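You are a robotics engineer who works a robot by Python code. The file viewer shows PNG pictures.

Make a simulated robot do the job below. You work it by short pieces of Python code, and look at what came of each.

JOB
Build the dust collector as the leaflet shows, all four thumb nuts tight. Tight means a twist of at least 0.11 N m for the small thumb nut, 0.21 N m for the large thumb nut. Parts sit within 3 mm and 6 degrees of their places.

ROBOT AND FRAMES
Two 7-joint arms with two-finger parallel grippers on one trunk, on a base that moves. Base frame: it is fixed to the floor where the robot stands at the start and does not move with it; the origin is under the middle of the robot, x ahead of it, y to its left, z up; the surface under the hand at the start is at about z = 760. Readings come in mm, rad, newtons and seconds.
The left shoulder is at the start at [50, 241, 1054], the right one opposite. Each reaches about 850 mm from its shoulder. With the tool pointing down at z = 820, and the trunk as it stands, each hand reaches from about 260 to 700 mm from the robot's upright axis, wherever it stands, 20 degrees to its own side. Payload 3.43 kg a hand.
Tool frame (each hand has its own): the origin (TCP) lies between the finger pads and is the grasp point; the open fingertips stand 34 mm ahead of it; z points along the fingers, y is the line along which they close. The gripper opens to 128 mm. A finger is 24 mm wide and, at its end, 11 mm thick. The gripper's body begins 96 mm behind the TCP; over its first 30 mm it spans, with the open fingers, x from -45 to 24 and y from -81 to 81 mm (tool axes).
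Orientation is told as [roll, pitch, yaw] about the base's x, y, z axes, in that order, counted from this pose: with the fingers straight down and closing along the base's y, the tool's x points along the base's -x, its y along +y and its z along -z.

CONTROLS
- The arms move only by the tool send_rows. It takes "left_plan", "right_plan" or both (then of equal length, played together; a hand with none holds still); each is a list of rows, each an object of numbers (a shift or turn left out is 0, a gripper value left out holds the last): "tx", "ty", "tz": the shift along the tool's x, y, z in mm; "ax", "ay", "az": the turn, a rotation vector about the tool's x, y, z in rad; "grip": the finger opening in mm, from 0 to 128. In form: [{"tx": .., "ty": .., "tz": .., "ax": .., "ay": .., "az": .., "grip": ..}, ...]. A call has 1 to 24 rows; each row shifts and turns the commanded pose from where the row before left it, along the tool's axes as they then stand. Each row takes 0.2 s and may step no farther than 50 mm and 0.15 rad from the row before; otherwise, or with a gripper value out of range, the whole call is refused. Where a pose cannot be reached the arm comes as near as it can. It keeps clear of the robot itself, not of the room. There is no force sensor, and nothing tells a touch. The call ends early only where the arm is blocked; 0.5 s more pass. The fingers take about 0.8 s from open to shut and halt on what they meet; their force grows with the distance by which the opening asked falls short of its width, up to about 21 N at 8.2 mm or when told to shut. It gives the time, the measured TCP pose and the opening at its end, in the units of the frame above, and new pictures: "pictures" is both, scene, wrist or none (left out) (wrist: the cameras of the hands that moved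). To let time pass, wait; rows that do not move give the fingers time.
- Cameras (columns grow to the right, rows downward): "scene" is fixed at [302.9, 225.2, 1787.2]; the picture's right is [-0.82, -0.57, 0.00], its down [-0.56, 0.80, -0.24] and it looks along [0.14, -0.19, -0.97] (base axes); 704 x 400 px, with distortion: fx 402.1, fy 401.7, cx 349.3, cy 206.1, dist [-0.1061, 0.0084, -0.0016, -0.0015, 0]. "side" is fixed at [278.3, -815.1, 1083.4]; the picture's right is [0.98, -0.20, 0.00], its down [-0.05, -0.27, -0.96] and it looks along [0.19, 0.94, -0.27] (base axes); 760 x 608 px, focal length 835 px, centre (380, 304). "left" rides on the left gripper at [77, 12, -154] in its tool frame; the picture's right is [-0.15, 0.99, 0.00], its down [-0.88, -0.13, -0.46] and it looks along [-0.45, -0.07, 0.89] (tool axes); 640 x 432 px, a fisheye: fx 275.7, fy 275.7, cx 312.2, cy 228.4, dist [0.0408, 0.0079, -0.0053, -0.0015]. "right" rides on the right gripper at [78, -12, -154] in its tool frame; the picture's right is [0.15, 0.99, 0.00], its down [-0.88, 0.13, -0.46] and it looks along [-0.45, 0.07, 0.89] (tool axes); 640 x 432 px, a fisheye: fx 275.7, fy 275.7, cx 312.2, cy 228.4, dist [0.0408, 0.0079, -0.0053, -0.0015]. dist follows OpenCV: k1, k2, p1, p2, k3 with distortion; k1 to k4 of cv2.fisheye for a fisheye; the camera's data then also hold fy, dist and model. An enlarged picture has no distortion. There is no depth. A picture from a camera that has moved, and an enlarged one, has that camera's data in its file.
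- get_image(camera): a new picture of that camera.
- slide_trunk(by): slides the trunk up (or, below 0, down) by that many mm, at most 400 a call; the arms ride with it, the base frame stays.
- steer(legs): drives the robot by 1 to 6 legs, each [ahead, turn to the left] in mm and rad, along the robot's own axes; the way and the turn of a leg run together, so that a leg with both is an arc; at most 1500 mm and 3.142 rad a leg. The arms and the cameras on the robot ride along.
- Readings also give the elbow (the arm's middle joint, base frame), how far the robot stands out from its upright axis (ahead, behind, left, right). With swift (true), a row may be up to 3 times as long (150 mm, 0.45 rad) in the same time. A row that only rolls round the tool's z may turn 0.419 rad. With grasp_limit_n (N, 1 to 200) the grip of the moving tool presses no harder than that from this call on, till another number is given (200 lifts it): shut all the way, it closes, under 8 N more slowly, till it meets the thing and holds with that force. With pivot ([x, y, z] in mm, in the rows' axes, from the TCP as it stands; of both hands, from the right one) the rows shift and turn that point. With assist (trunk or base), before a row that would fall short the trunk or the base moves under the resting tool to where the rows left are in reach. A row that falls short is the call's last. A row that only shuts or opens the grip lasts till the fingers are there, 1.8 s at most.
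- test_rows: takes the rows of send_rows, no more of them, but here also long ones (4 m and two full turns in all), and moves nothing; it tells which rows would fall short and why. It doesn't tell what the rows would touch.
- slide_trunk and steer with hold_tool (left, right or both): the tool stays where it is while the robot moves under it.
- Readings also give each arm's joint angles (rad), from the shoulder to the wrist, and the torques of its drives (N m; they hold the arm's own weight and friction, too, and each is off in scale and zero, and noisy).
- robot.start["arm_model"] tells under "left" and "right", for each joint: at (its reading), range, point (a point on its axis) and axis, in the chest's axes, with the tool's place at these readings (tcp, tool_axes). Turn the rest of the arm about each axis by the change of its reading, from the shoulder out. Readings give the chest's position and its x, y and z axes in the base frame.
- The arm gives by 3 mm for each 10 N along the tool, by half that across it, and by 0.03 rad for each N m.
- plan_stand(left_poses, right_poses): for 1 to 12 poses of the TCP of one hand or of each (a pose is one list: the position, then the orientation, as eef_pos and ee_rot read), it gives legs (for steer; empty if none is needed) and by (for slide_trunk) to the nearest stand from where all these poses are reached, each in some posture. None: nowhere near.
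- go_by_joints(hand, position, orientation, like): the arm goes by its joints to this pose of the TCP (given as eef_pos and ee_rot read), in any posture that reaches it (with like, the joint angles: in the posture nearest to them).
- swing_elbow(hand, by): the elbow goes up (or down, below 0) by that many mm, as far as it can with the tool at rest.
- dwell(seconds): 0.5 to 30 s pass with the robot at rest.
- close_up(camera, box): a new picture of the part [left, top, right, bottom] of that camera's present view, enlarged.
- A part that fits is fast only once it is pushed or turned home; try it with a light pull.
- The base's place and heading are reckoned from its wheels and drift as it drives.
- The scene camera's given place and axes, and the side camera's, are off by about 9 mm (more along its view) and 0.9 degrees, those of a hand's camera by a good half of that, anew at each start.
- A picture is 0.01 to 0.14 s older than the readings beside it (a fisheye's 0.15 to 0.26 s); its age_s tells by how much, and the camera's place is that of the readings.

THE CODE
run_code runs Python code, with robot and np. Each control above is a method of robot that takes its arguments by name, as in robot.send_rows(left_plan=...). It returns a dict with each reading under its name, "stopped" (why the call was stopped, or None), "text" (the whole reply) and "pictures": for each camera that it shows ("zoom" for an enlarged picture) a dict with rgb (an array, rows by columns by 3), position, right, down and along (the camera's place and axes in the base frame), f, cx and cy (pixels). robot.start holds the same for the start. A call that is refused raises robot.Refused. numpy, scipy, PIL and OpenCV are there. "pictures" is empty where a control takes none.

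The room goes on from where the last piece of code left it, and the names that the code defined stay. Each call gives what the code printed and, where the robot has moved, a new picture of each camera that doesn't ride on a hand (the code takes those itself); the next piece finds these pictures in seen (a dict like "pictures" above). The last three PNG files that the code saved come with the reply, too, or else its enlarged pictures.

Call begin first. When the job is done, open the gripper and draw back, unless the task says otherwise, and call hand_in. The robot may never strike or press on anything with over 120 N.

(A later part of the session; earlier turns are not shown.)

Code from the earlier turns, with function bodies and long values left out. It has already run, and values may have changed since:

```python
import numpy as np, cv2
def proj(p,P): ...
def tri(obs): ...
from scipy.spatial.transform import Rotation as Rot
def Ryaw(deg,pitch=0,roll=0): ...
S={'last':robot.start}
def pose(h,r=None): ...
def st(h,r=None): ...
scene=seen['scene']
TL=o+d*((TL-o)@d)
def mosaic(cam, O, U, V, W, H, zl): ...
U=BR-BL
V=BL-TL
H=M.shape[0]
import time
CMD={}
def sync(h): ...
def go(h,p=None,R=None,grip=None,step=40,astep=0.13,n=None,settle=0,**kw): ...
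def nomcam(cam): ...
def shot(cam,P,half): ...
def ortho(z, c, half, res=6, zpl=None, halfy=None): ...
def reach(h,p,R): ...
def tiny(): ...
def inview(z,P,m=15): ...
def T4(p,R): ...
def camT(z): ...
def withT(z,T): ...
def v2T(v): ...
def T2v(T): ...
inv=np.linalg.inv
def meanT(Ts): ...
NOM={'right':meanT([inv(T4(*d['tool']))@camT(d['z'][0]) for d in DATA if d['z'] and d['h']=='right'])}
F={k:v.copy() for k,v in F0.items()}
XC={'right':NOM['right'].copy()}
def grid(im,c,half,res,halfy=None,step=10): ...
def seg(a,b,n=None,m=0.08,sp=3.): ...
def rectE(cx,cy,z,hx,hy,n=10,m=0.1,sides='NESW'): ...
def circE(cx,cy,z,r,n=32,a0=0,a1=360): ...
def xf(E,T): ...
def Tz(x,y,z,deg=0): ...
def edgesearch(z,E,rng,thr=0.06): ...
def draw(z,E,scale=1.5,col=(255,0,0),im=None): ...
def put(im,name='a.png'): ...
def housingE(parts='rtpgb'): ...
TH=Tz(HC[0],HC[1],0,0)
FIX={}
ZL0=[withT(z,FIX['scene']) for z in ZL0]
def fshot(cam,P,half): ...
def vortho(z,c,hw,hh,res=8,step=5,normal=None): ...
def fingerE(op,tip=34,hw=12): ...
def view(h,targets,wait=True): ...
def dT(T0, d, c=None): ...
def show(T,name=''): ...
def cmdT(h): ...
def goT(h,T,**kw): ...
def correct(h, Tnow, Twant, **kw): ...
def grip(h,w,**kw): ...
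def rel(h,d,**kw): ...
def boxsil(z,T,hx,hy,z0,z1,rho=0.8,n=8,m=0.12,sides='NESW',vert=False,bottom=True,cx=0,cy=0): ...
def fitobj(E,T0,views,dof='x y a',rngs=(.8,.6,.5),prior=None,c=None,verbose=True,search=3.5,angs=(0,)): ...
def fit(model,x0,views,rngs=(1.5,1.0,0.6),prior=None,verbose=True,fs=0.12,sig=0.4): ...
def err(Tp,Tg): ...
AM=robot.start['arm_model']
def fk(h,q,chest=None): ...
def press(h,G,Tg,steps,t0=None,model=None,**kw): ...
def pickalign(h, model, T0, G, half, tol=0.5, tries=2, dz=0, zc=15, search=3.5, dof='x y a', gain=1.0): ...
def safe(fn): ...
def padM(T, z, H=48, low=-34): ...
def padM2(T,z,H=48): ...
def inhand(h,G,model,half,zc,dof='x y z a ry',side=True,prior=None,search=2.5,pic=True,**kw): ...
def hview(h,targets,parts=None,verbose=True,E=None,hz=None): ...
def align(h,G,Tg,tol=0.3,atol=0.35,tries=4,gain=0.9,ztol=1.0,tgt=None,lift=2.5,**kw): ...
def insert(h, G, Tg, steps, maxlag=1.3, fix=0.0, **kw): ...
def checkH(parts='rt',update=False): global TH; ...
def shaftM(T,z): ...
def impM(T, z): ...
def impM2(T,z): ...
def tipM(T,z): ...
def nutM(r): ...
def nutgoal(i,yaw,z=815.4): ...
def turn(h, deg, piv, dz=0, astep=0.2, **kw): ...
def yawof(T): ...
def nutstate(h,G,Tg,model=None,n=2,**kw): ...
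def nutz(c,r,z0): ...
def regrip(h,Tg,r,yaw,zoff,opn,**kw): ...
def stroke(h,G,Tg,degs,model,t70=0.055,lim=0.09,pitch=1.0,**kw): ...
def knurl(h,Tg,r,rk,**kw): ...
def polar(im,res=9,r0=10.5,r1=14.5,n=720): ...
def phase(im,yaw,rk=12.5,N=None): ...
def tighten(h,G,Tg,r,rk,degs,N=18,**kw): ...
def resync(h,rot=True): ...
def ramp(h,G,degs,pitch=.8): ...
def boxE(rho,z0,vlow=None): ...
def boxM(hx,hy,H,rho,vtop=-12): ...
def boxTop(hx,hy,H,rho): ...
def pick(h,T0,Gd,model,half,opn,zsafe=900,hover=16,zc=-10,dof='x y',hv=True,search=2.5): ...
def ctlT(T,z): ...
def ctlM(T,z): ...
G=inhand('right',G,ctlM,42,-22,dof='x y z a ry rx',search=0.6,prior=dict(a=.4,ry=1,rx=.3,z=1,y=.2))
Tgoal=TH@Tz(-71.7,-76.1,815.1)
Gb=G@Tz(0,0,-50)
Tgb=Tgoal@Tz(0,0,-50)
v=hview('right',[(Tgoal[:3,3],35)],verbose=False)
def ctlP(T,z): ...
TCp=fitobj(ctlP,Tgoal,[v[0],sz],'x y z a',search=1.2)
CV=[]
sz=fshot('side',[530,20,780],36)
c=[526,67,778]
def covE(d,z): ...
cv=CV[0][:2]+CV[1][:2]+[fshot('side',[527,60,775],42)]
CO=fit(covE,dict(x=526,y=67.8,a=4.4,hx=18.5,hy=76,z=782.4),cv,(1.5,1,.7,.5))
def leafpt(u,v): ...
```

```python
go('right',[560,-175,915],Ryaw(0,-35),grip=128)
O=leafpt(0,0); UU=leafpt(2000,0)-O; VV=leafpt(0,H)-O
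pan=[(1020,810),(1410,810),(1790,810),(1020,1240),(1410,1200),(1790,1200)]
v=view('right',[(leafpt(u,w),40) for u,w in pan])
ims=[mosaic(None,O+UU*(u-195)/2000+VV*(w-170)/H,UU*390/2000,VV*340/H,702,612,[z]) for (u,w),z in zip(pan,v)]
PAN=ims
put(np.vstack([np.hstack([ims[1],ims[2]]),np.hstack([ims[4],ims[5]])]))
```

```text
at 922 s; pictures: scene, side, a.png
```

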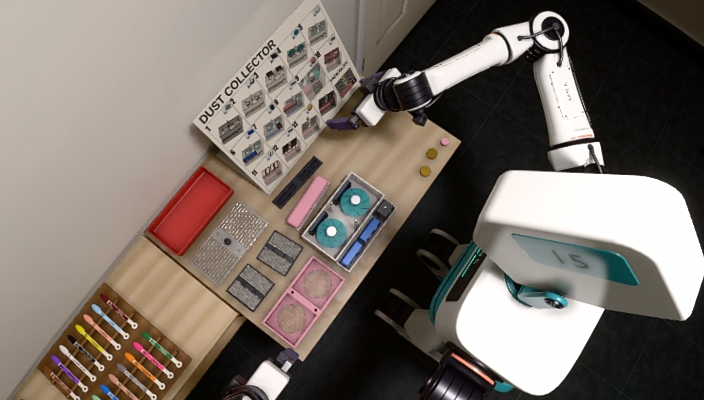

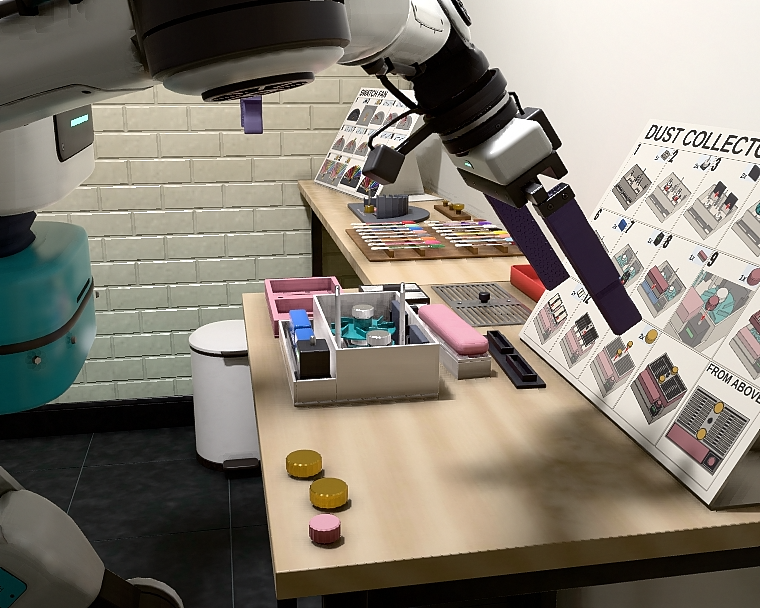

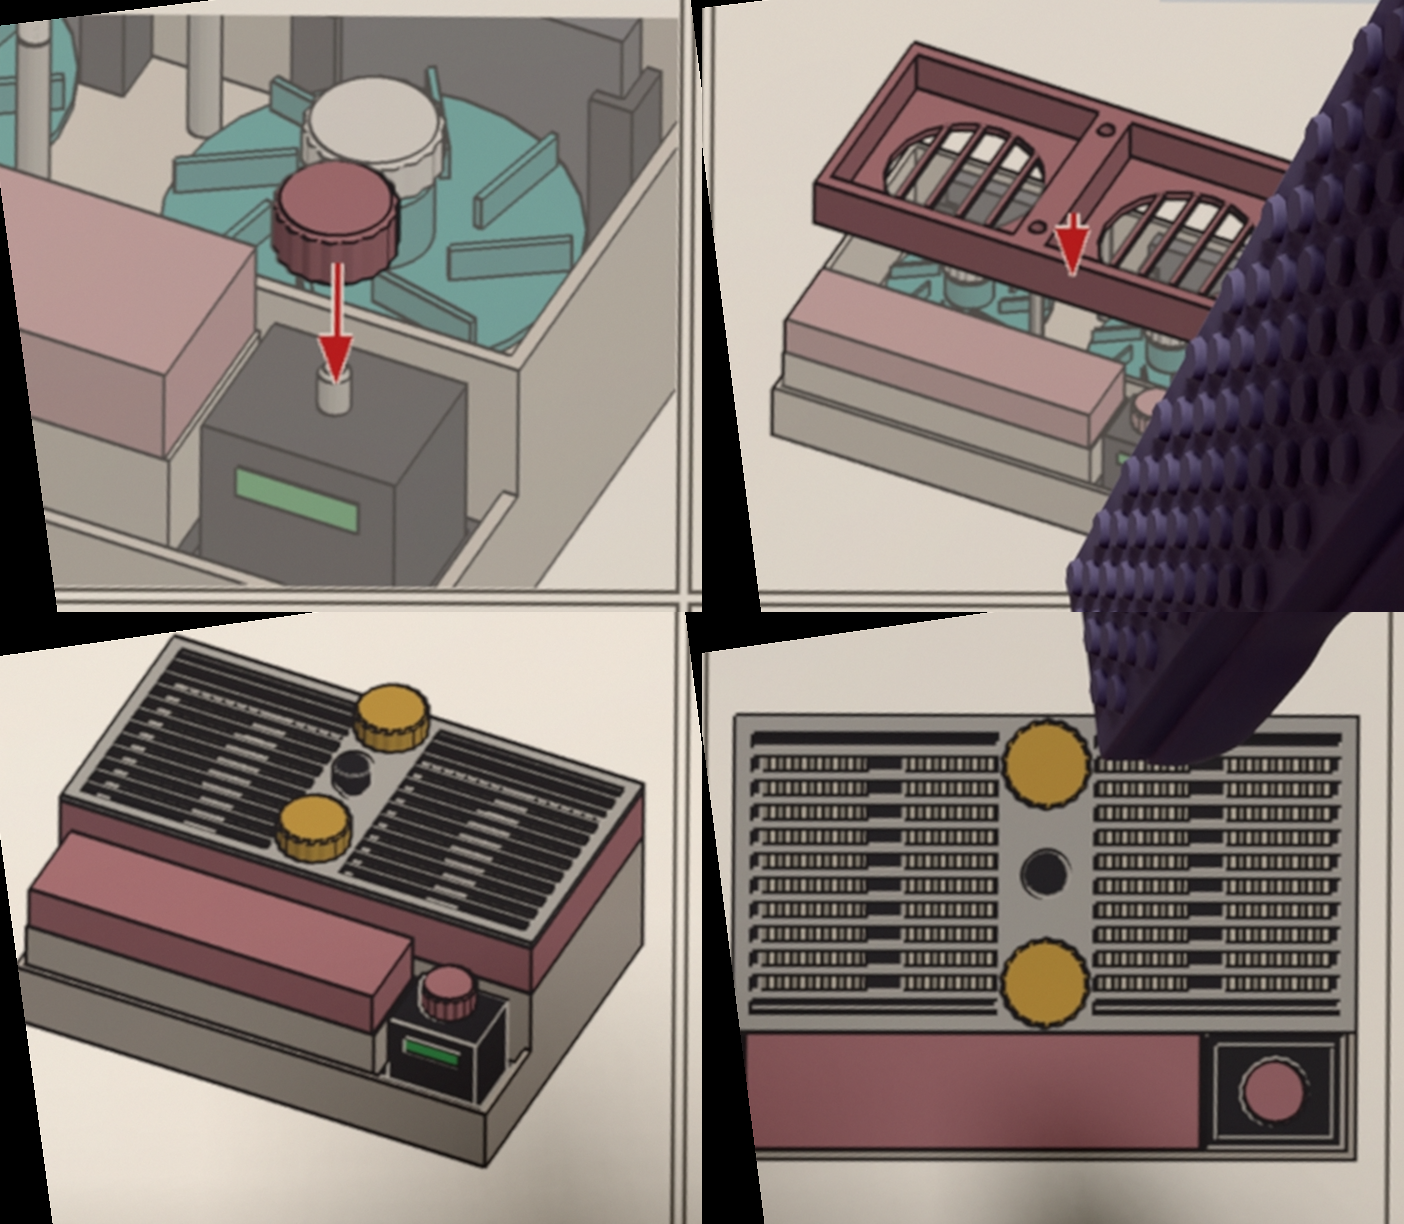

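```python
TCV=Tz(CO['x'],CO['y'],759.1,CO['a'])   # origin: bottom centre
cu=fit(lambda d,z:xf(boxsil(z,TCV,d['hx'],d['hy'],23,d['H'],d['rho'],n=14,m=.2,bottom=False),TCV),dict(hx=18.3,hy=75.3,H=41.5,rho=6),cv+[z for z in ZL0 if inview(z,[526,68,790])],(1.5,1,.7,.5),prior=dict(rho=1))
def covM(T,z):
    E=[boxsil(z,T,cu['hx'],cu['hy'],23,cu['H'],cu['rho'],n=16,m=.2,bottom=False)]
    E.append(xf(covE(dict(CO,x=0,y=0,a=0),withT(z,inv(T)@camT(z))),Tz(0,0,-759.1)))
    return np.vstack(E)
Gd=inv(T4([0,0,cu['H']-7+34],Ryaw(-90)))
Tw=TCV@inv(Gd)
go('right',[520,-60,925],Ryaw(-30)); go('right',[Tw[0,3],Tw[1,3],905],Tw[:3,:3],grip=52)
goT('right',dT(Tw,dict(z=14)),step=25)
def covview(h,T):
    return hview(h,[((T@[0,45,30,1])[:3],48),((T@[0,-50,30,1])[:3],48)],verbose=False)[:2]
v=covview('right',TCV); e=err(S['Tt'],Tw); print(np.round(e,2)); print(np.round(err(fitobj(covM,TCV,v,'x y a',search=1.5),TCV),2))
correct('right',S['Tt'],Tw,step=5)
v=covview('right',TCV); print(np.round(err(S['Tt'],Tw),2))
print('grip',grip('right',0))
v=covview('right',TCV); sz=fshot('side',[527,40,785],42)
Tp=fitobj(covM,TCV,v+[sz],'x y a',search=1.5); G=inv(S['Tt'])@Tp; print('vs plan',np.round(err(S['Tt']@G,S['Tt']@Gd),2))
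put(np.hstack([draw(z,xf(covM(Tp,z),Tp),s) for z,s in ((v[0],.76),(v[1],.76),(sz,.8))]))
```

```text
{'hx': 18.41, 'hy': 74.62, 'H': 42.69, 'rho': 5.98} n 168 inl 0.74
[ 1.    1.01 13.15  0.06 -0.07  0.29]
{'x': 0.06, 'y': -0.12, 'a': -0.25} n 56 inl 0.75
[ 0.56 -0.42  0.    0.    0.   -0.25]
[ 0.4  -0.28  0.24 -0.24  0.43 -0.27]
grip 37.1
{'x': 0.31, 'y': -0.5, 'a': -0.36} n 124 inl 0.79
vs plan [ 0.54  0.6   0.78  0.25 -0.42 -0.09]
at 930 s; pictures: scene, side, a.png
```

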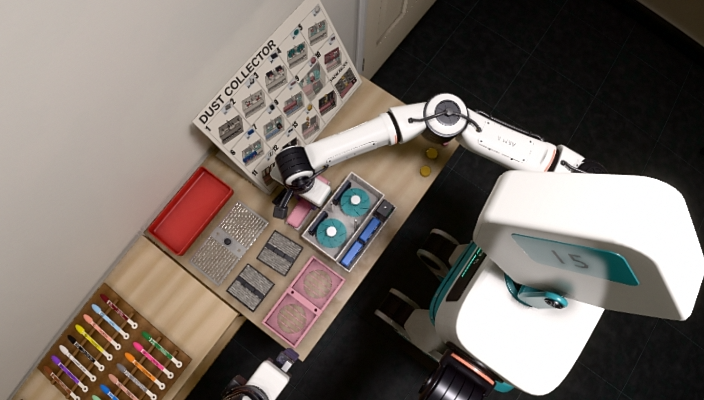

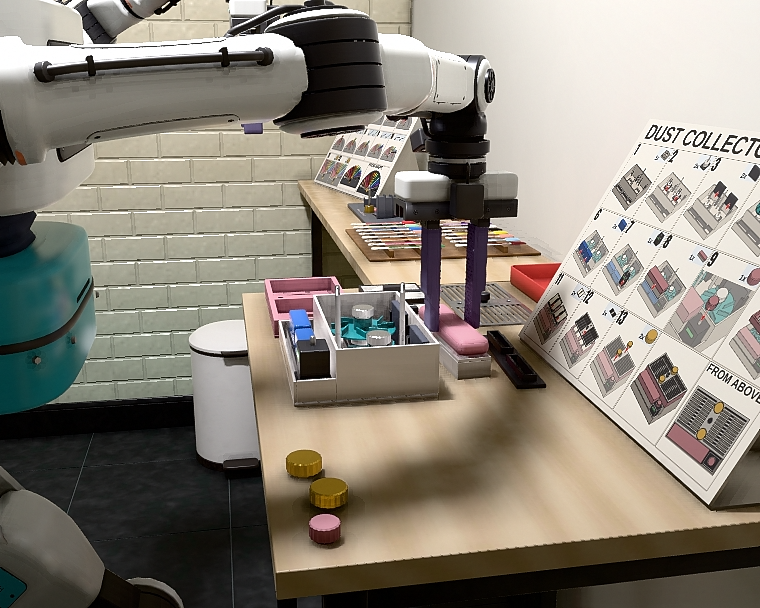

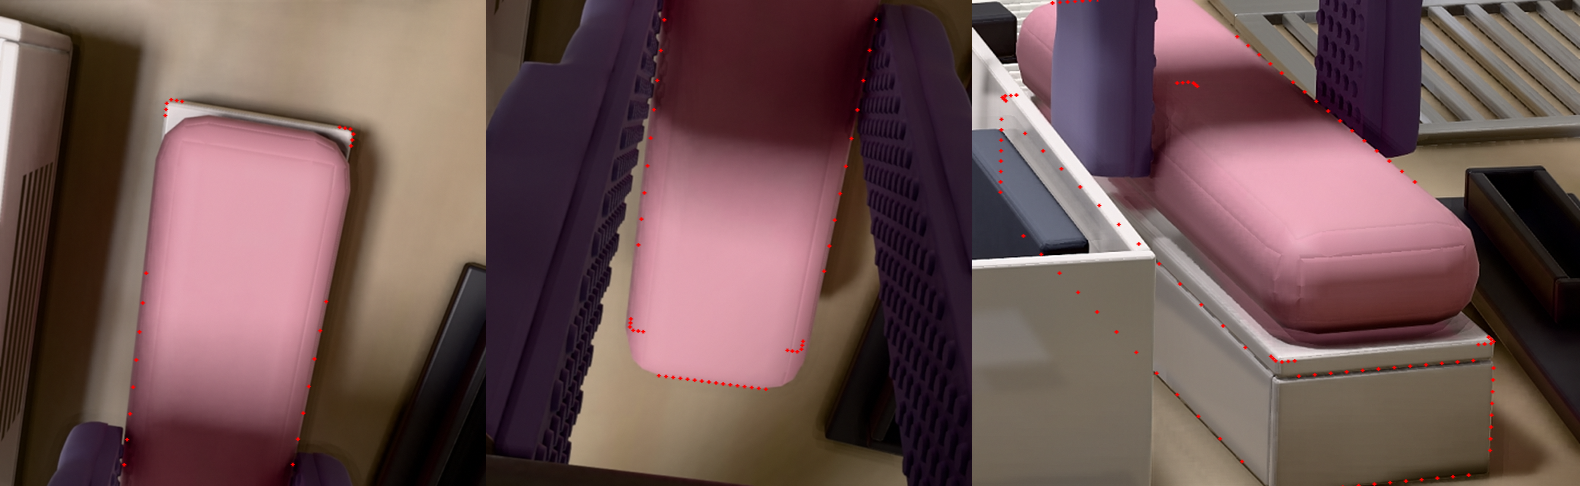

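```python
rel('right',[0,0,10],step=4); print(S['last']['right_opening']); rel('right',[0,0,100],step=20)
def covM2(T,z):
    E=[covM(T,z)]
    if z.get('cam')!='side': E.append(seg([-17,76.1,23.1],[17,76.1,23.1],14))
    return np.vstack(E)
Tgoal=TH@Tz(-71.6,23.6,783.1)
goT('right',dT(Tgoal,dict(z=86,x=-3))@inv(G),step=25); goT('right',dT(Tgoal,dict(z=42,x=-3))@inv(G),step=12)
def covin(G,dof='x y z a rx ry'):
    Tq=cmdT('right')@G; v=covview('right',Tq); sz=fshot('side',(Tq@[0,-20,20,1])[:3],42); print('loc',S['fit'])
    Tp=fitobj(covM2,S['Tt']@G,v+[sz],dof,search=1.5,prior=dict(a=.5,rx=.7,ry=.5,z=1)); print('in hand change',np.round(err(Tp,S['Tt']@G),2),'err',np.round(err(Tp,Tgoal),2))
    put(np.hstack([draw(z,xf(covM2(Tp,z),Tp),s) for z,s in ((v[0],.76),(v[1],.76),(sz,.8))]))
    return inv(S['Tt'])@Tp
G=covin(G); show(G)
```

```text
37.1
loc (363, 0.6225895316804407)
{'x': 0.03, 'y': -0.15, 'z': 0.6, 'a': 0.03, 'rx': 0.22, 'ry': -0.21} n 73 inl 0.66
in hand change [ 1.53  1.35  0.6   0.22 -0.21  0.03] err [-0.43  1.48 41.2   0.04 -0.31  0.32]
 [ 1.9   2.1  68.28] [ -0.44  -0.65 -89.93]
at 937 s; pictures: scene, side, a.png
```

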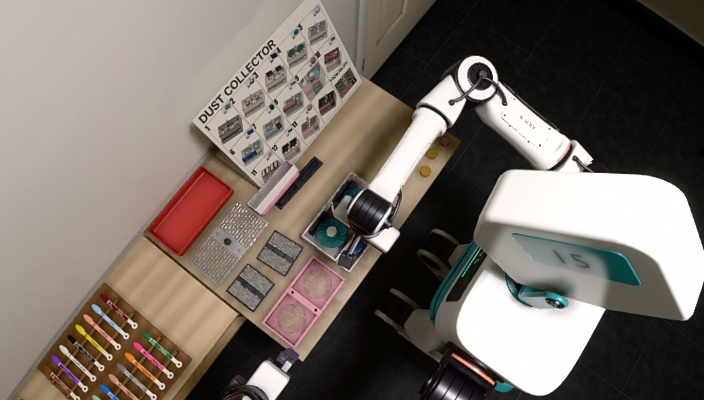

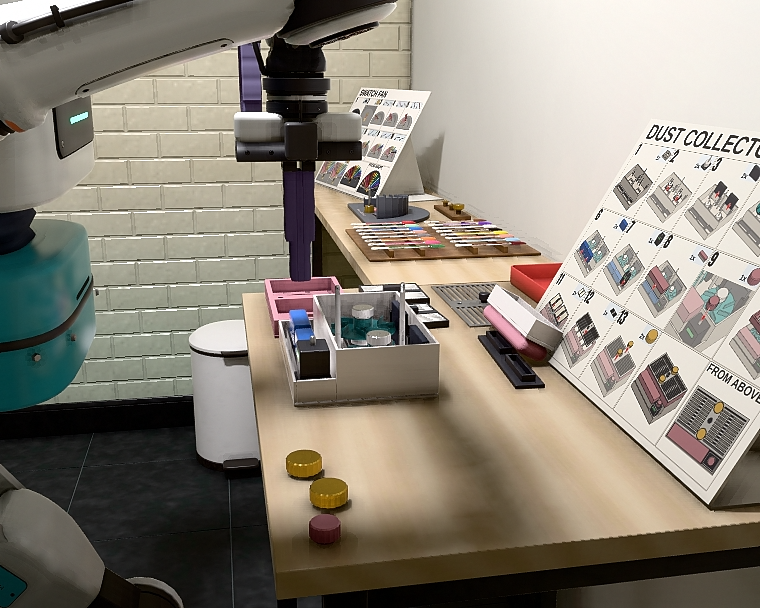

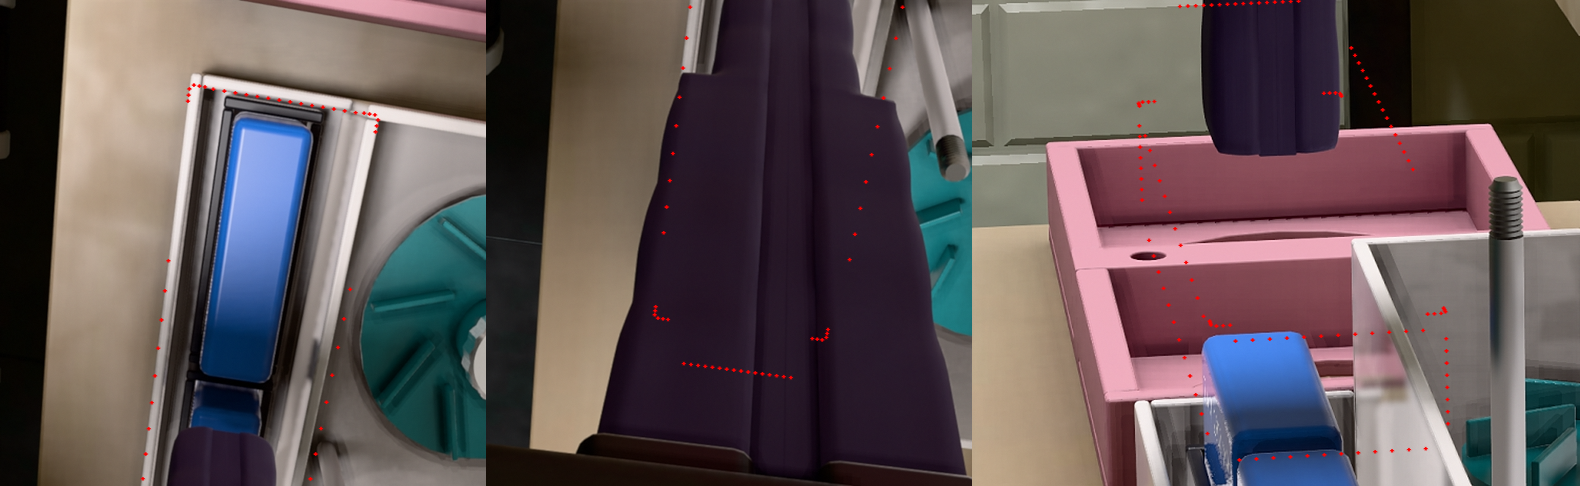

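```python
rel('right',[0,0,45],grip=110)
go('right',[480,100,950],Ryaw(-90)); go('right',[570,110,940],Ryaw(0))
v1=hview('right',[([610,100,780],90)],verbose=False)
zl=[fshot('scene',P,75) for P in ([600,60,770],[600,180,770],[520,240,770],[620,280,770],[480,100,770],[600,-50,770])]
c=[590,150,760]
put(grid(ortho(zl,c,110,3,halfy=220),c,110,3,220,step=20),'a.png')
sz=fshot('side',[605,100,785],48)
put(np.hstack([cv2.resize(v1[0]['rgb'],(608,608)),sz['rgb']]),'b.png')
```

```text
NOTE None ["right hand out of reach, approached as far as the arm can: row 5 (row 5: the arm would meet the robot's body; short by 7.0 mm and 0.122 rad)"]
at 941 s; pictures: scene, side, a.png, b.png
```

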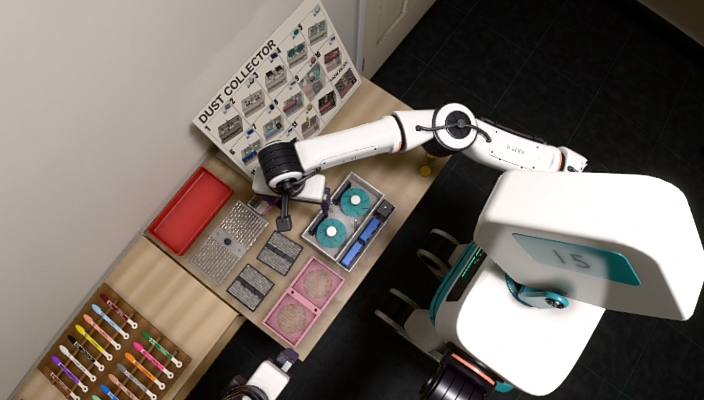

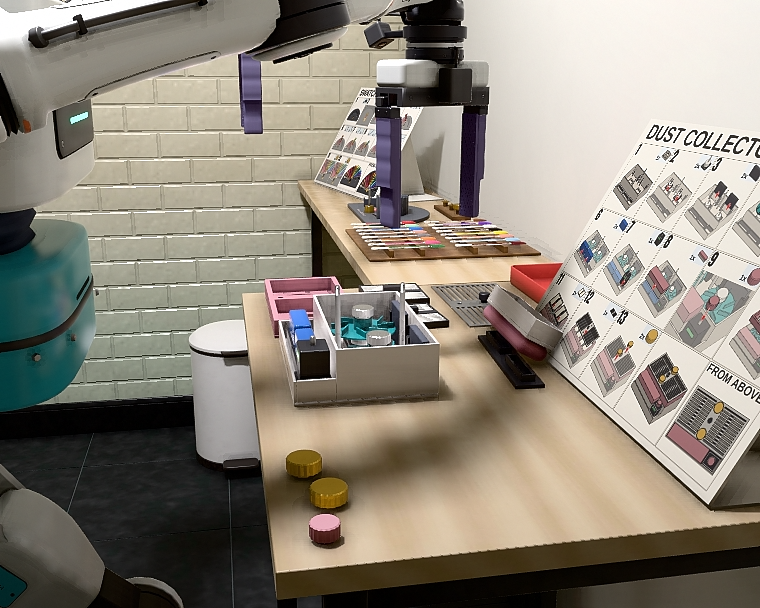

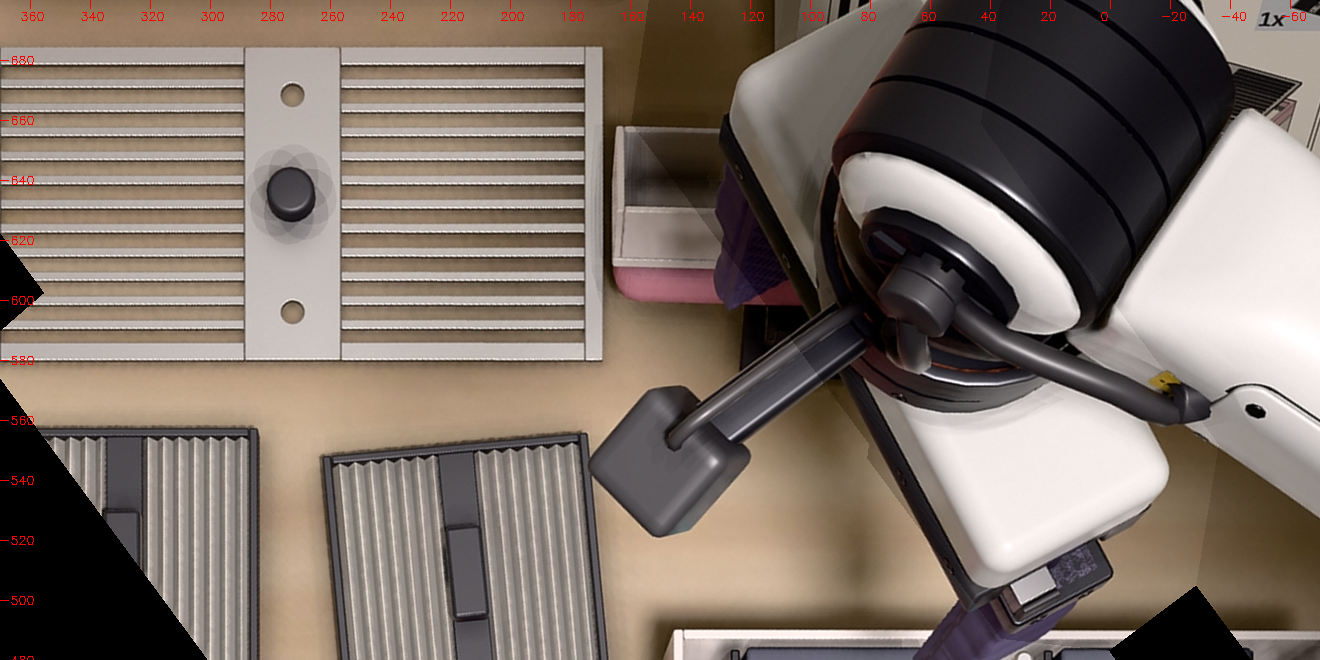

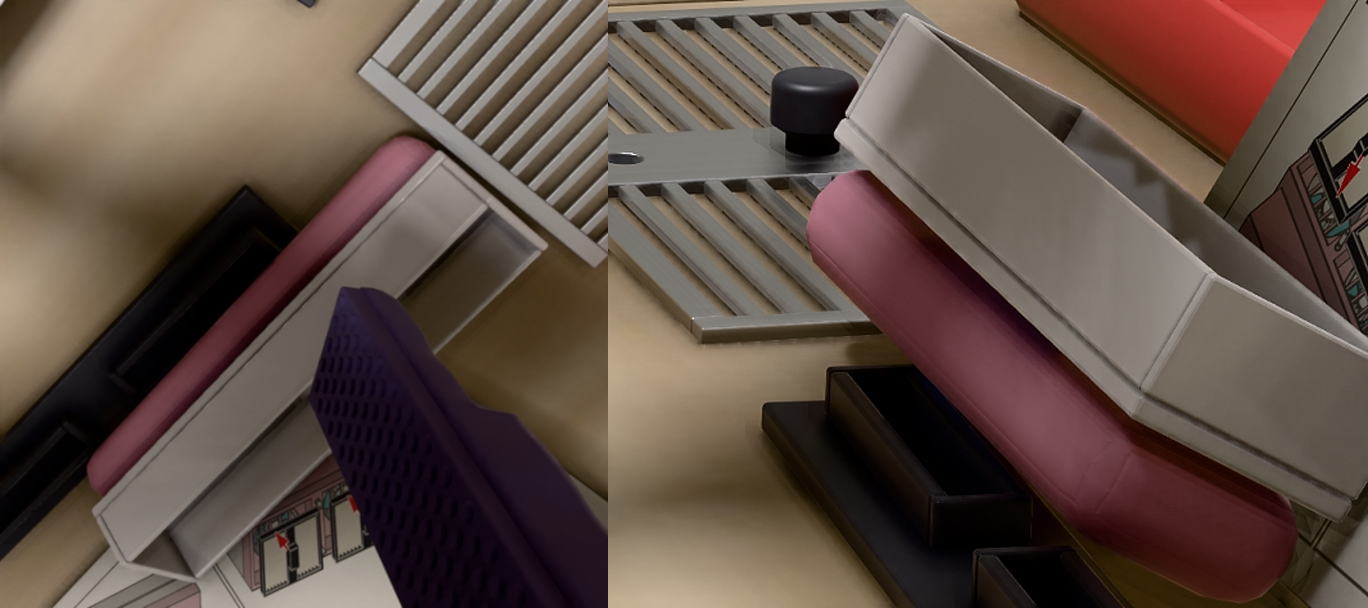

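```python
tiny()
go('right',[470,-60,960],Ryaw(-40)); go('right',[400,-340,980],Ryaw(0))
vs=checkH(update=True)
sync('left')
print(reach('left',[420,250,950],Ryaw(0)))
go('left',[420,260,950],Ryaw(0)); st('left')
LD=[]
def collectL():
    S['last']=robot.dwell(seconds=0.5); c=nomcam('left'); zs=[]
    for P,half in [((TH@[-20,55,800,1])[:3],75),((TH@[-20,-55,800,1])[:3],75),((F['H1']+F['H2'])/2,60)]:
        v=np.array(P)-c['position']; ang=np.degrees(np.arccos(v@c['along']/np.linalg.norm(v))); u=proj(c,P)[0]
        if ang<50 and 40<u[1]<290: zs.append(shot('left',P,half))
    LD.append(dict(tool=pose('left'),cmd=CMD['left'],z=zs)); return len(zs)
for p,ang in [([460,120,935],(0,0,0)),([430,200,930],(0,0,0)),([440,120,930],(45,0,0)),([420,170,930],(90,0,0)),([400,230,930],(90,0,0)),([380,150,930],(135,0,0)),([350,120,930],(180,0,0)),([360,200,930],(180,0,0)),([380,90,930],(225,0,0)),([420,60,930],(270,0,0)),
              ([400,150,935],(180,0,0)),([420,170,935],(90,20,0)),([420,170,935],(90,-20,0)),([400,170,935],(90,0,20)),([420,170,935],(90,0,-20)),([440,120,935],(0,15,0)),([480,150,935],(0,-20,0)),([450,150,935],(0,0,20)),([450,150,935],(0,0,-20))]:
    R=Ryaw(*ang); t=reach('left',p,R)
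    if 'every' not in t: print(p,ang,t[:150]); continue
    go('left',p,R); print(collectL(),end=' ')
st('left')
```

```text
housing moved [ 0.01  0.01 -0.01] (510, 0.7666666666666667)
every row is in reach
left t 946.4 pos [419.7 260.4 948.5] rpy [0.3 0.2 0.1] open 128.1 q [ 2.33  0.89 -2.12  1.87 -1.12  1.53 -2.3 ] chest z 1054.5
3 3 3 2 2 2 3 3 3 2 3 3 2 2 2 3 2 3 3 left t 988.3 pos [450.3 152.2 934.1] rpy [-19.8   0.1   0. ] open 128.1 q [ 1.9   0.85 -1.67  1.78 -1.12  1.39 -2.21] chest z 1053.0
at 988 s; pictures: scene, side, t.png
```

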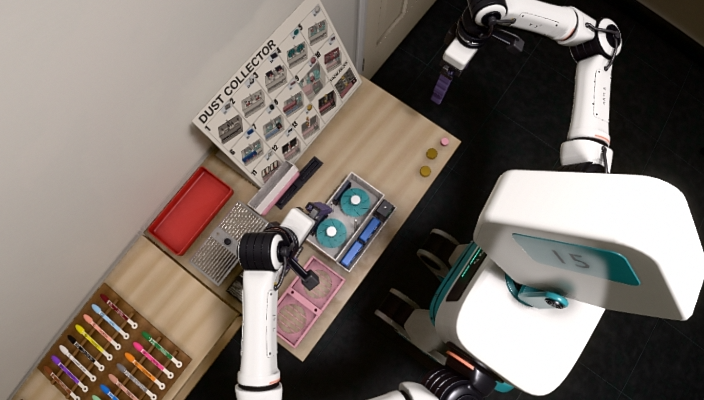

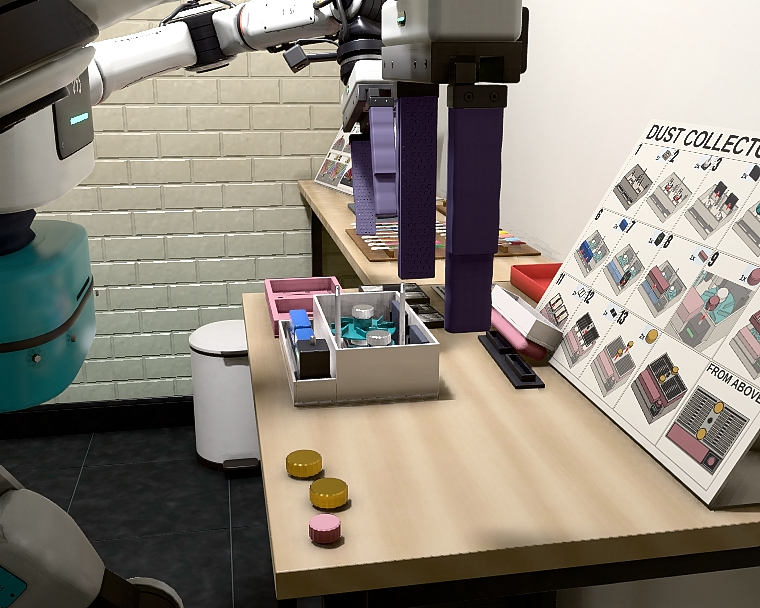

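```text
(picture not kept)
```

```python
tiny()
NOM['left']=meanT([inv(T4(*d['tool']))@camT(d['z'][0]) for d in LD])
for d in LD: d['T0']=meanT([T4(*d['tool']),camT(d['z'][0])@inv(NOM['left'])])
NUTS=[inv(TH)@nutgoal(i,0,815.05) for i in (0,1)]
def nutsE(): return np.vstack([xf(circE(0,0,0,11.55,36),T) for T in NUTS])
EW=np.vstack([xf(np.vstack([housingE('rt'),nutsE()]),TH),circE(*F['H1'],3.6,20),circE(*F['H2'],3.6,20)])
I4=np.eye(4)
def calL(X,search,prior):
    obs=[]
    for d in LD:
        C=d['T0']@X; vs=[withT(z,C) for z in d['z']]; best=None
        for dz in ((0,-3,3) if search>4 else (0,)):
            Tf=fitobj(EW,Tz(0,0,dz),vs,'x y z rx ry a',prior=prior,c=[420,100,800],verbose=False,search=search,rngs=(1.5,1.1,.8,.5)); sc=S['fit'][0]*S['fit'][1]
            if best is None or sc>best[0]: best=(sc,Tf,S['fit'])
        d['C']=inv(best[1])@C; d['q']=best[2]
    good=[d for d in LD if d['q'][1]>0.55 and d['q'][0]*d['q'][1]>100]
    print([ (d['q'][0],round(d['q'][1],2)) for d in LD])
    return good
t0=time.time()
good=calL(NOM['left'],9,dict(x=8,y=8,z=5,rx=.5,ry=.5,a=.5))
Xs=np.array([T2v(inv(NOM['left'])@inv(d['T0'])@d['C']) for d in good]); print(np.round(Xs*[1,1,1,1e3,1e3,1e3],1)); print(time.time()-t0)
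```

```text
[(285, 0.79), (301, 0.74), (255, 0.83), (163, 0.88), (148, 0.93), (151, 0.78), (299, 0.69), (308, 0.69), (240, 0.73), (252, 0.77), (263, 0.73), (296, 0.69), (170, 0.77), (178, 0.75), (152, 0.86), (298, 0.79), (267, 0.65), (308, 0.73), (283, 0.75)]
[[-4.9  2.8 -0.   5.1  6.1 -1.6]
 [-4.   0.2 -0.1 -1.2  4.7 -2.8]
 [-4.7  2.3 -0.2  1.6  5.2 -3. ]
 [-4.4 -0.8  1.2 -3.5  4.7 -3.8]
 [-4.8 -1.8 -0.5 -9.3  6.  -1.8]
 [-5.8 -1.3  1.3 -6.9  6.6 -0.7]
 [-4.6  1.6 -1.1  0.1  3.5 -3.1]
 [-4.5  2.  -1.4  2.2  2.7 -1.9]
 [-3.5  2.3 -0.5  1.7  3.  -3.7]
 [-3.9 -1.3  1.  -9.4  3.4 -5. ]
 [-5.3  2.3 -0.1  4.2  7.5 -3.1]
 [-4.4  1.2 -1.1  0.5  3.4 -3.2]
 [-4.7  0.6  0.3 -2.   3.4 -3.9]
 [-4.2  1.4 -0.6 -0.4  5.8 -2.7]
 [-3.7  0.8  0.5 -5.5  1.4 -2.6]
 [-5.3  2.8 -0.6  4.1  3.4 -2.8]
 [-3.5  0.7  1.3 -1.8  1.5 -8.4]
 [-5.   1.5 -1.2  0.2  6.2 -3. ]
 [-5.6  1.4 -1.  -0.3  5.5 -0.2]]
49.48058009147644
at 988 s; pictures: t.png
```

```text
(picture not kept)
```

```python
sc6=np.array([1,1,1,.001,.001,.001])
def jointcal(X,DS,EWs):
    n=len(DS); A=np.zeros((6+6*n,6+6*n)); b=np.zeros(6+6*n); lin=[]
    for d in DS:
        ob=[edgesearch(withT(z,d['C']),EWs,0.6) for z in d['z']]
        def res(x):
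            C=d['T0']@v2T(x[6:]*sc6)@X@v2T(x[:6]*sc6)
            return np.concatenate([np.sum((proj(withT(z,C),EWs[ok,:3])-q[ok])*nn[ok],1)/ppm[ok] for z,(ok,q,nn,ppm) in zip(d['z'],ob) if ok.any()])
        r0=res(np.zeros(12)); J=np.stack([(res(e*.05)-r0)/.05 for e in np.eye(12)],1); lin.append((r0,J))
    x=np.zeros(6+6*n)
    for it in range(30):
        c=max(.12,2*.7**it); A[:]=0;b[:]=0
        for i,(r0,J) in enumerate(lin):
            ix=np.r_[0:6,6+6*i:12+6*i]; r=r0+J@x[ix]; w=1/(1+(r/c)**2)/.4**2
            A[np.ix_(ix,ix)]+=J.T@(w[:,None]*J); b[ix]+=J.T@(w*r0)
        A[np.arange(6,6+6*n),np.arange(6,6+6*n)]+=np.tile(1/np.array([.5,.5,.5,.7,.7,.7])**2,n)
        x=-np.linalg.solve(A,b)
    Xn=X@v2T(x[:6]*sc6)
    for i,d in enumerate(DS): d['C']=d['T0']@v2T(x[6+6*i:12+6*i]*sc6)@Xn
    print('dX',np.round(x[:6],2),'sd',np.round(np.sqrt(np.diag(inv(A))[:6]),2),'view noise',np.round(x[6:].reshape(-1,6).std(0),2))
    return Xn
XL=NOM['left']@v2T(np.median(Xs,0))
for k in range(3): XL=jointcal(XL,LD,EW)
XC['left']=XL; print(XL[:3,3])
go('left',[450,150,935],Ryaw(0))
v=view('left',[((cmdT('left')@[0,s*66,20,1])[:3],30) for s in(-1,1)])
put(np.hstack([draw(z,xf(fingerE(128),S['Tt']),.8) for z in v]),'b.png')
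```

```text
dX [-0.1   0.33 -0.14  1.35  0.26  0.28] sd [0.15 0.17 0.12 0.42 0.33 0.24] view noise [0.47 0.42 0.48 0.23 0.22 0.31]
dX [-0.04  0.06 -0.02  0.18  0.08  0.01] sd [0.15 0.16 0.12 0.41 0.33 0.24] view noise [0.47 0.43 0.45 0.23 0.22 0.31]
dX [-0.01  0.01  0.    0.03  0.04  0.  ] sd [0.15 0.16 0.12 0.41 0.33 0.24] view noise [0.47 0.43 0.45 0.23 0.22 0.31]
[  77.03747212    6.72131871 -154.56480974]
at 990 s; pictures: scene, side, b.png
```

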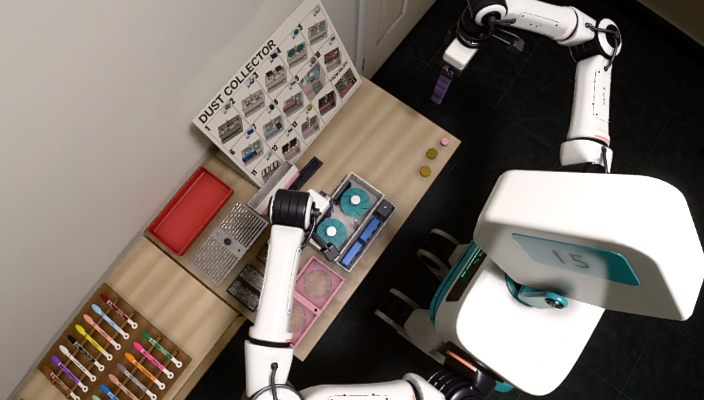

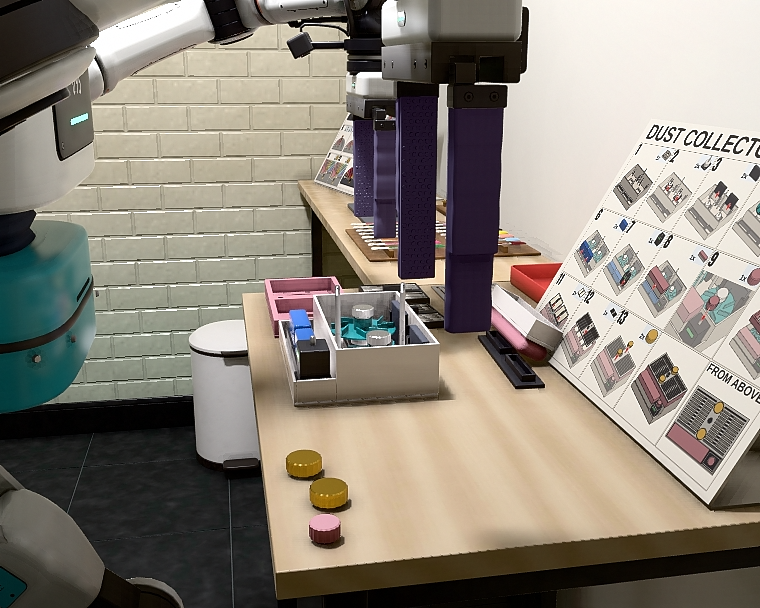

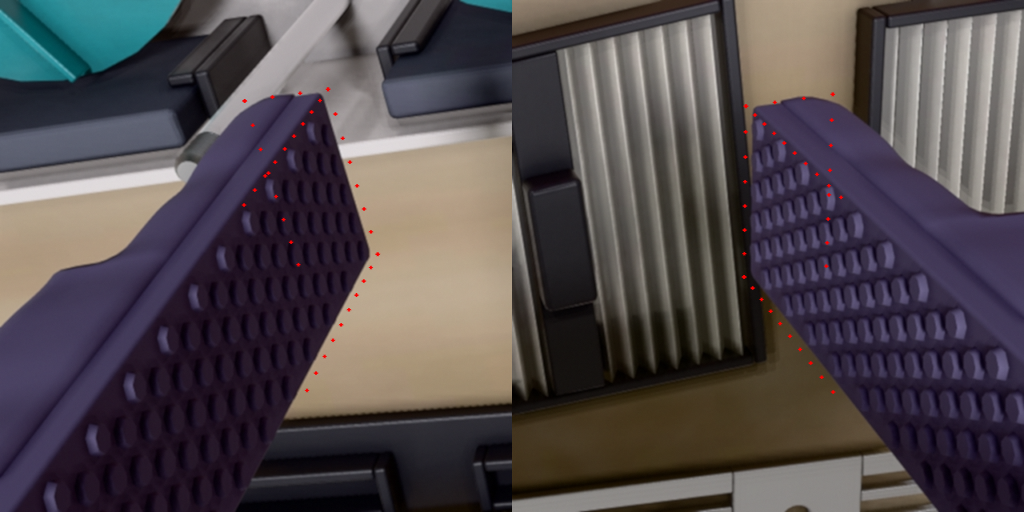

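```python
go('left',[560,215,950],Ryaw(80))
v=hview('left',[([622,130,785],55),([622,40,785],55)])
resync('left')
go('left',[520,300,960],Ryaw(40))
sc=fshot('scene',[615,85,780],70); sz=fshot('side',[615,85,785],48)
c=[615,85,785]
put(np.hstack([sc['rgb'],cv2.resize(sz['rgb'],(496,397))]),'b.png')
put(grid(ortho(v[:2],[615,90,808],55,5,halfy=115),[615,90,808],55,5,115))
FV=v[:2]+[sc,sz]
```

```text
tool [560.17 216.93 948.54] [ 0.31 -0.1  80.22]
  reading err [ 0.12  0.38 -0.87] cmd err [-0.17 -1.93  1.46] (108, 0.6851851851851852)
at 994 s; pictures: scene, side, b.png, a.png
```

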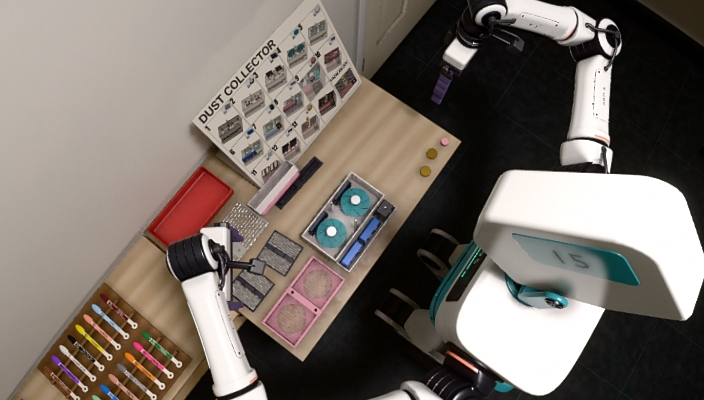

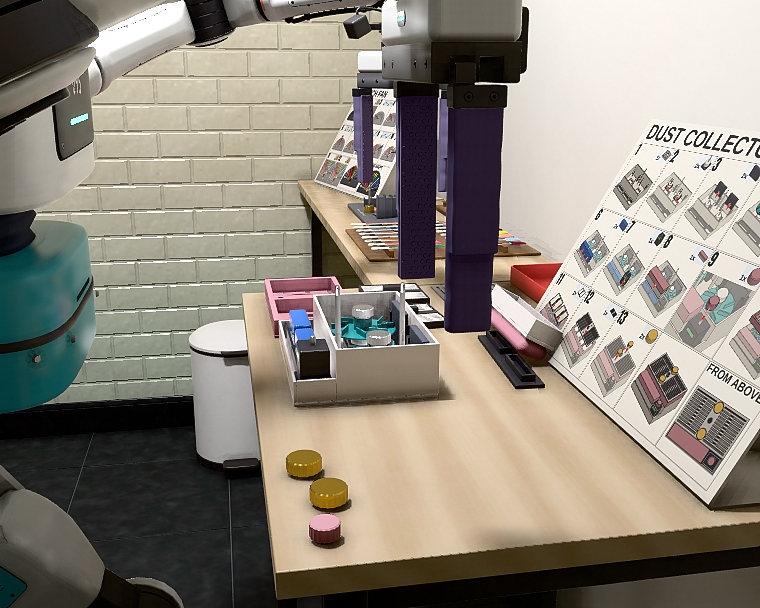

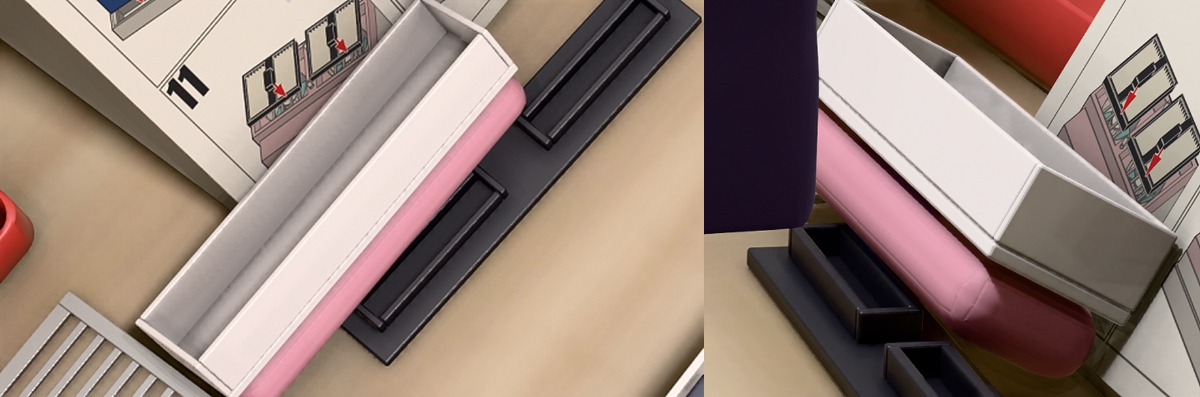

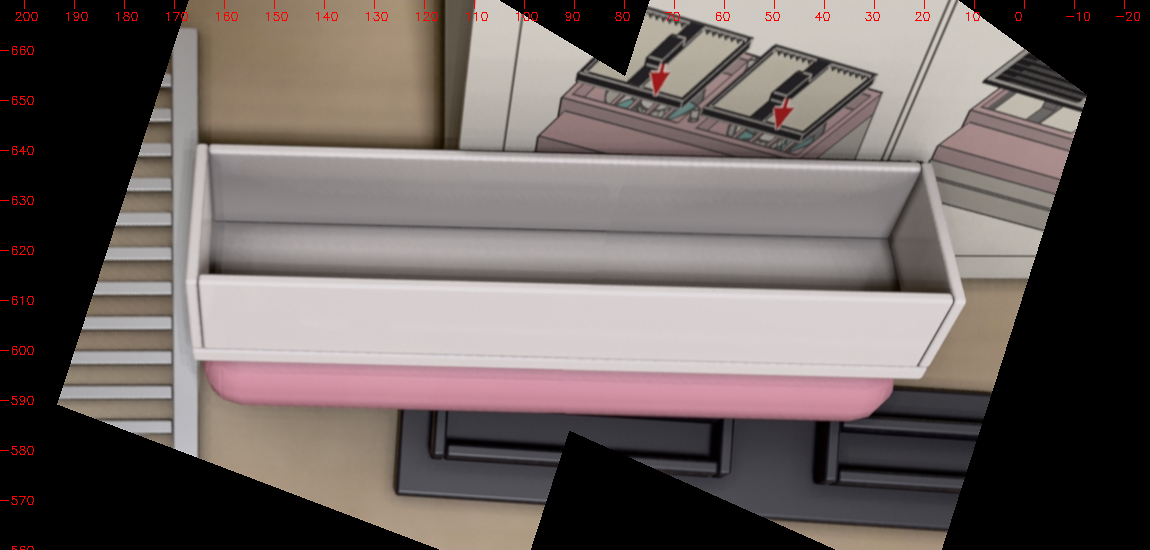

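```python
def opt_(P): return proj(v[0],P)[0]
nl,e1=tri([(v[0],*opt_([613.5,167,808])),(sc,197,363)]); nr,e2=tri([(v[1],*proj(v[1],[610,12,808])[0]),(sc,485,31),(sz,510,250)])
fl,e3=tri([(v[0],*opt_([641,165.3,808])),(sc,137,324)]); fr,e4=tri([(v[1],*proj(v[1],[637.5,19,808])[0]),(sz,726,355)])
print(nl,nr,fl,fr,e1,e2,e3,e4)
ey=(nl+fl-nr-fr); ey/=np.linalg.norm(ey); ex=nr-fr; ex-=ey*(ex@ey); ex/=np.linalg.norm(ex); ez=np.cross(ex,ey)
TF=T4(nr+ey*76.2-ex*19,np.stack([ex,ey,ez],1)); print(np.round(TF,3))
def covOpen(T,z): return np.vstack([rectE(0,0,0.2,18.9,76.1,20),rectE(0,0,0.2,17,74.1,20),seg([19,-70,20.1],[19,70,20.1],20),seg([19,-70,23],[19,70,23],20)])
TF=fitobj(covOpen,TF,FV,'x y z rx ry a',search=1.5,rngs=(1.2,.9,.6,.5)); print(np.round(TF,3))
put(np.hstack([draw(sc,xf(covOpen(TF,sc),TF),1),draw(v[0],xf(covOpen(TF,sc),TF),397/640)]),'b.png')
def ik(h,T,q0,chest=np.array([0,0,1054.]),it=60):
    q=np.array(q0,float); lo,hi=np.array(AM[h]['range']).T; mid=(lo+hi)/2
    for i in range(it):
        Tt,J,pt=fk(h,q); e=np.r_[(T[:3,3]-chest-Tt[:3,3])/1000,Rot.from_matrix(T[:3,:3]@Tt[:3,:3].T).as_rotvec()]
        Jp=J.T@inv(J@J.T+1e-4*np.eye(6)); m=np.maximum(0,.35-(q-lo))-np.maximum(0,.35-(hi-q))
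        dq=Jp@e+(np.eye(7)-Jp@J)@m*(i<it-10); q=np.clip(q+dq*min(1,.4/np.abs(dq).max()),lo,hi)
    return q,np.linalg.norm(e[:3])*1000+np.linalg.norm(e[3:])*100,np.min(np.minimum(q-lo,hi-q)),pt[3]+chest
```

```text
[610.60363201 166.01954734 820.44817219] [607.7234207   15.84021786 816.00869347] [645.04726682 166.32027096 794.49599171] [640.86373893  14.87730285 798.28518335] [0.17, 0.17] [0.47, 0.14, 0.44] [0.49, 0.49] [0.19, 0.19]
[[ -0.882   0.023  -0.471 626.259]
 [  0.02    1.      0.013  91.646]
 [  0.471   0.002  -0.882 807.216]
 [  0.      0.      0.      1.   ]]
{'x': 0.35, 'y': -0.27, 'z': -0.51, 'rx': 0.32, 'ry': 1.17, 'a': 0.01} n 560 inl 0.63
[[ -0.872   0.023  -0.489 626.31 ]
 [  0.017   1.      0.018  90.674]
 [  0.489   0.007  -0.872 806.703]
 [  0.      0.      0.      1.   ]]
at 994 s; pictures: b.png
```

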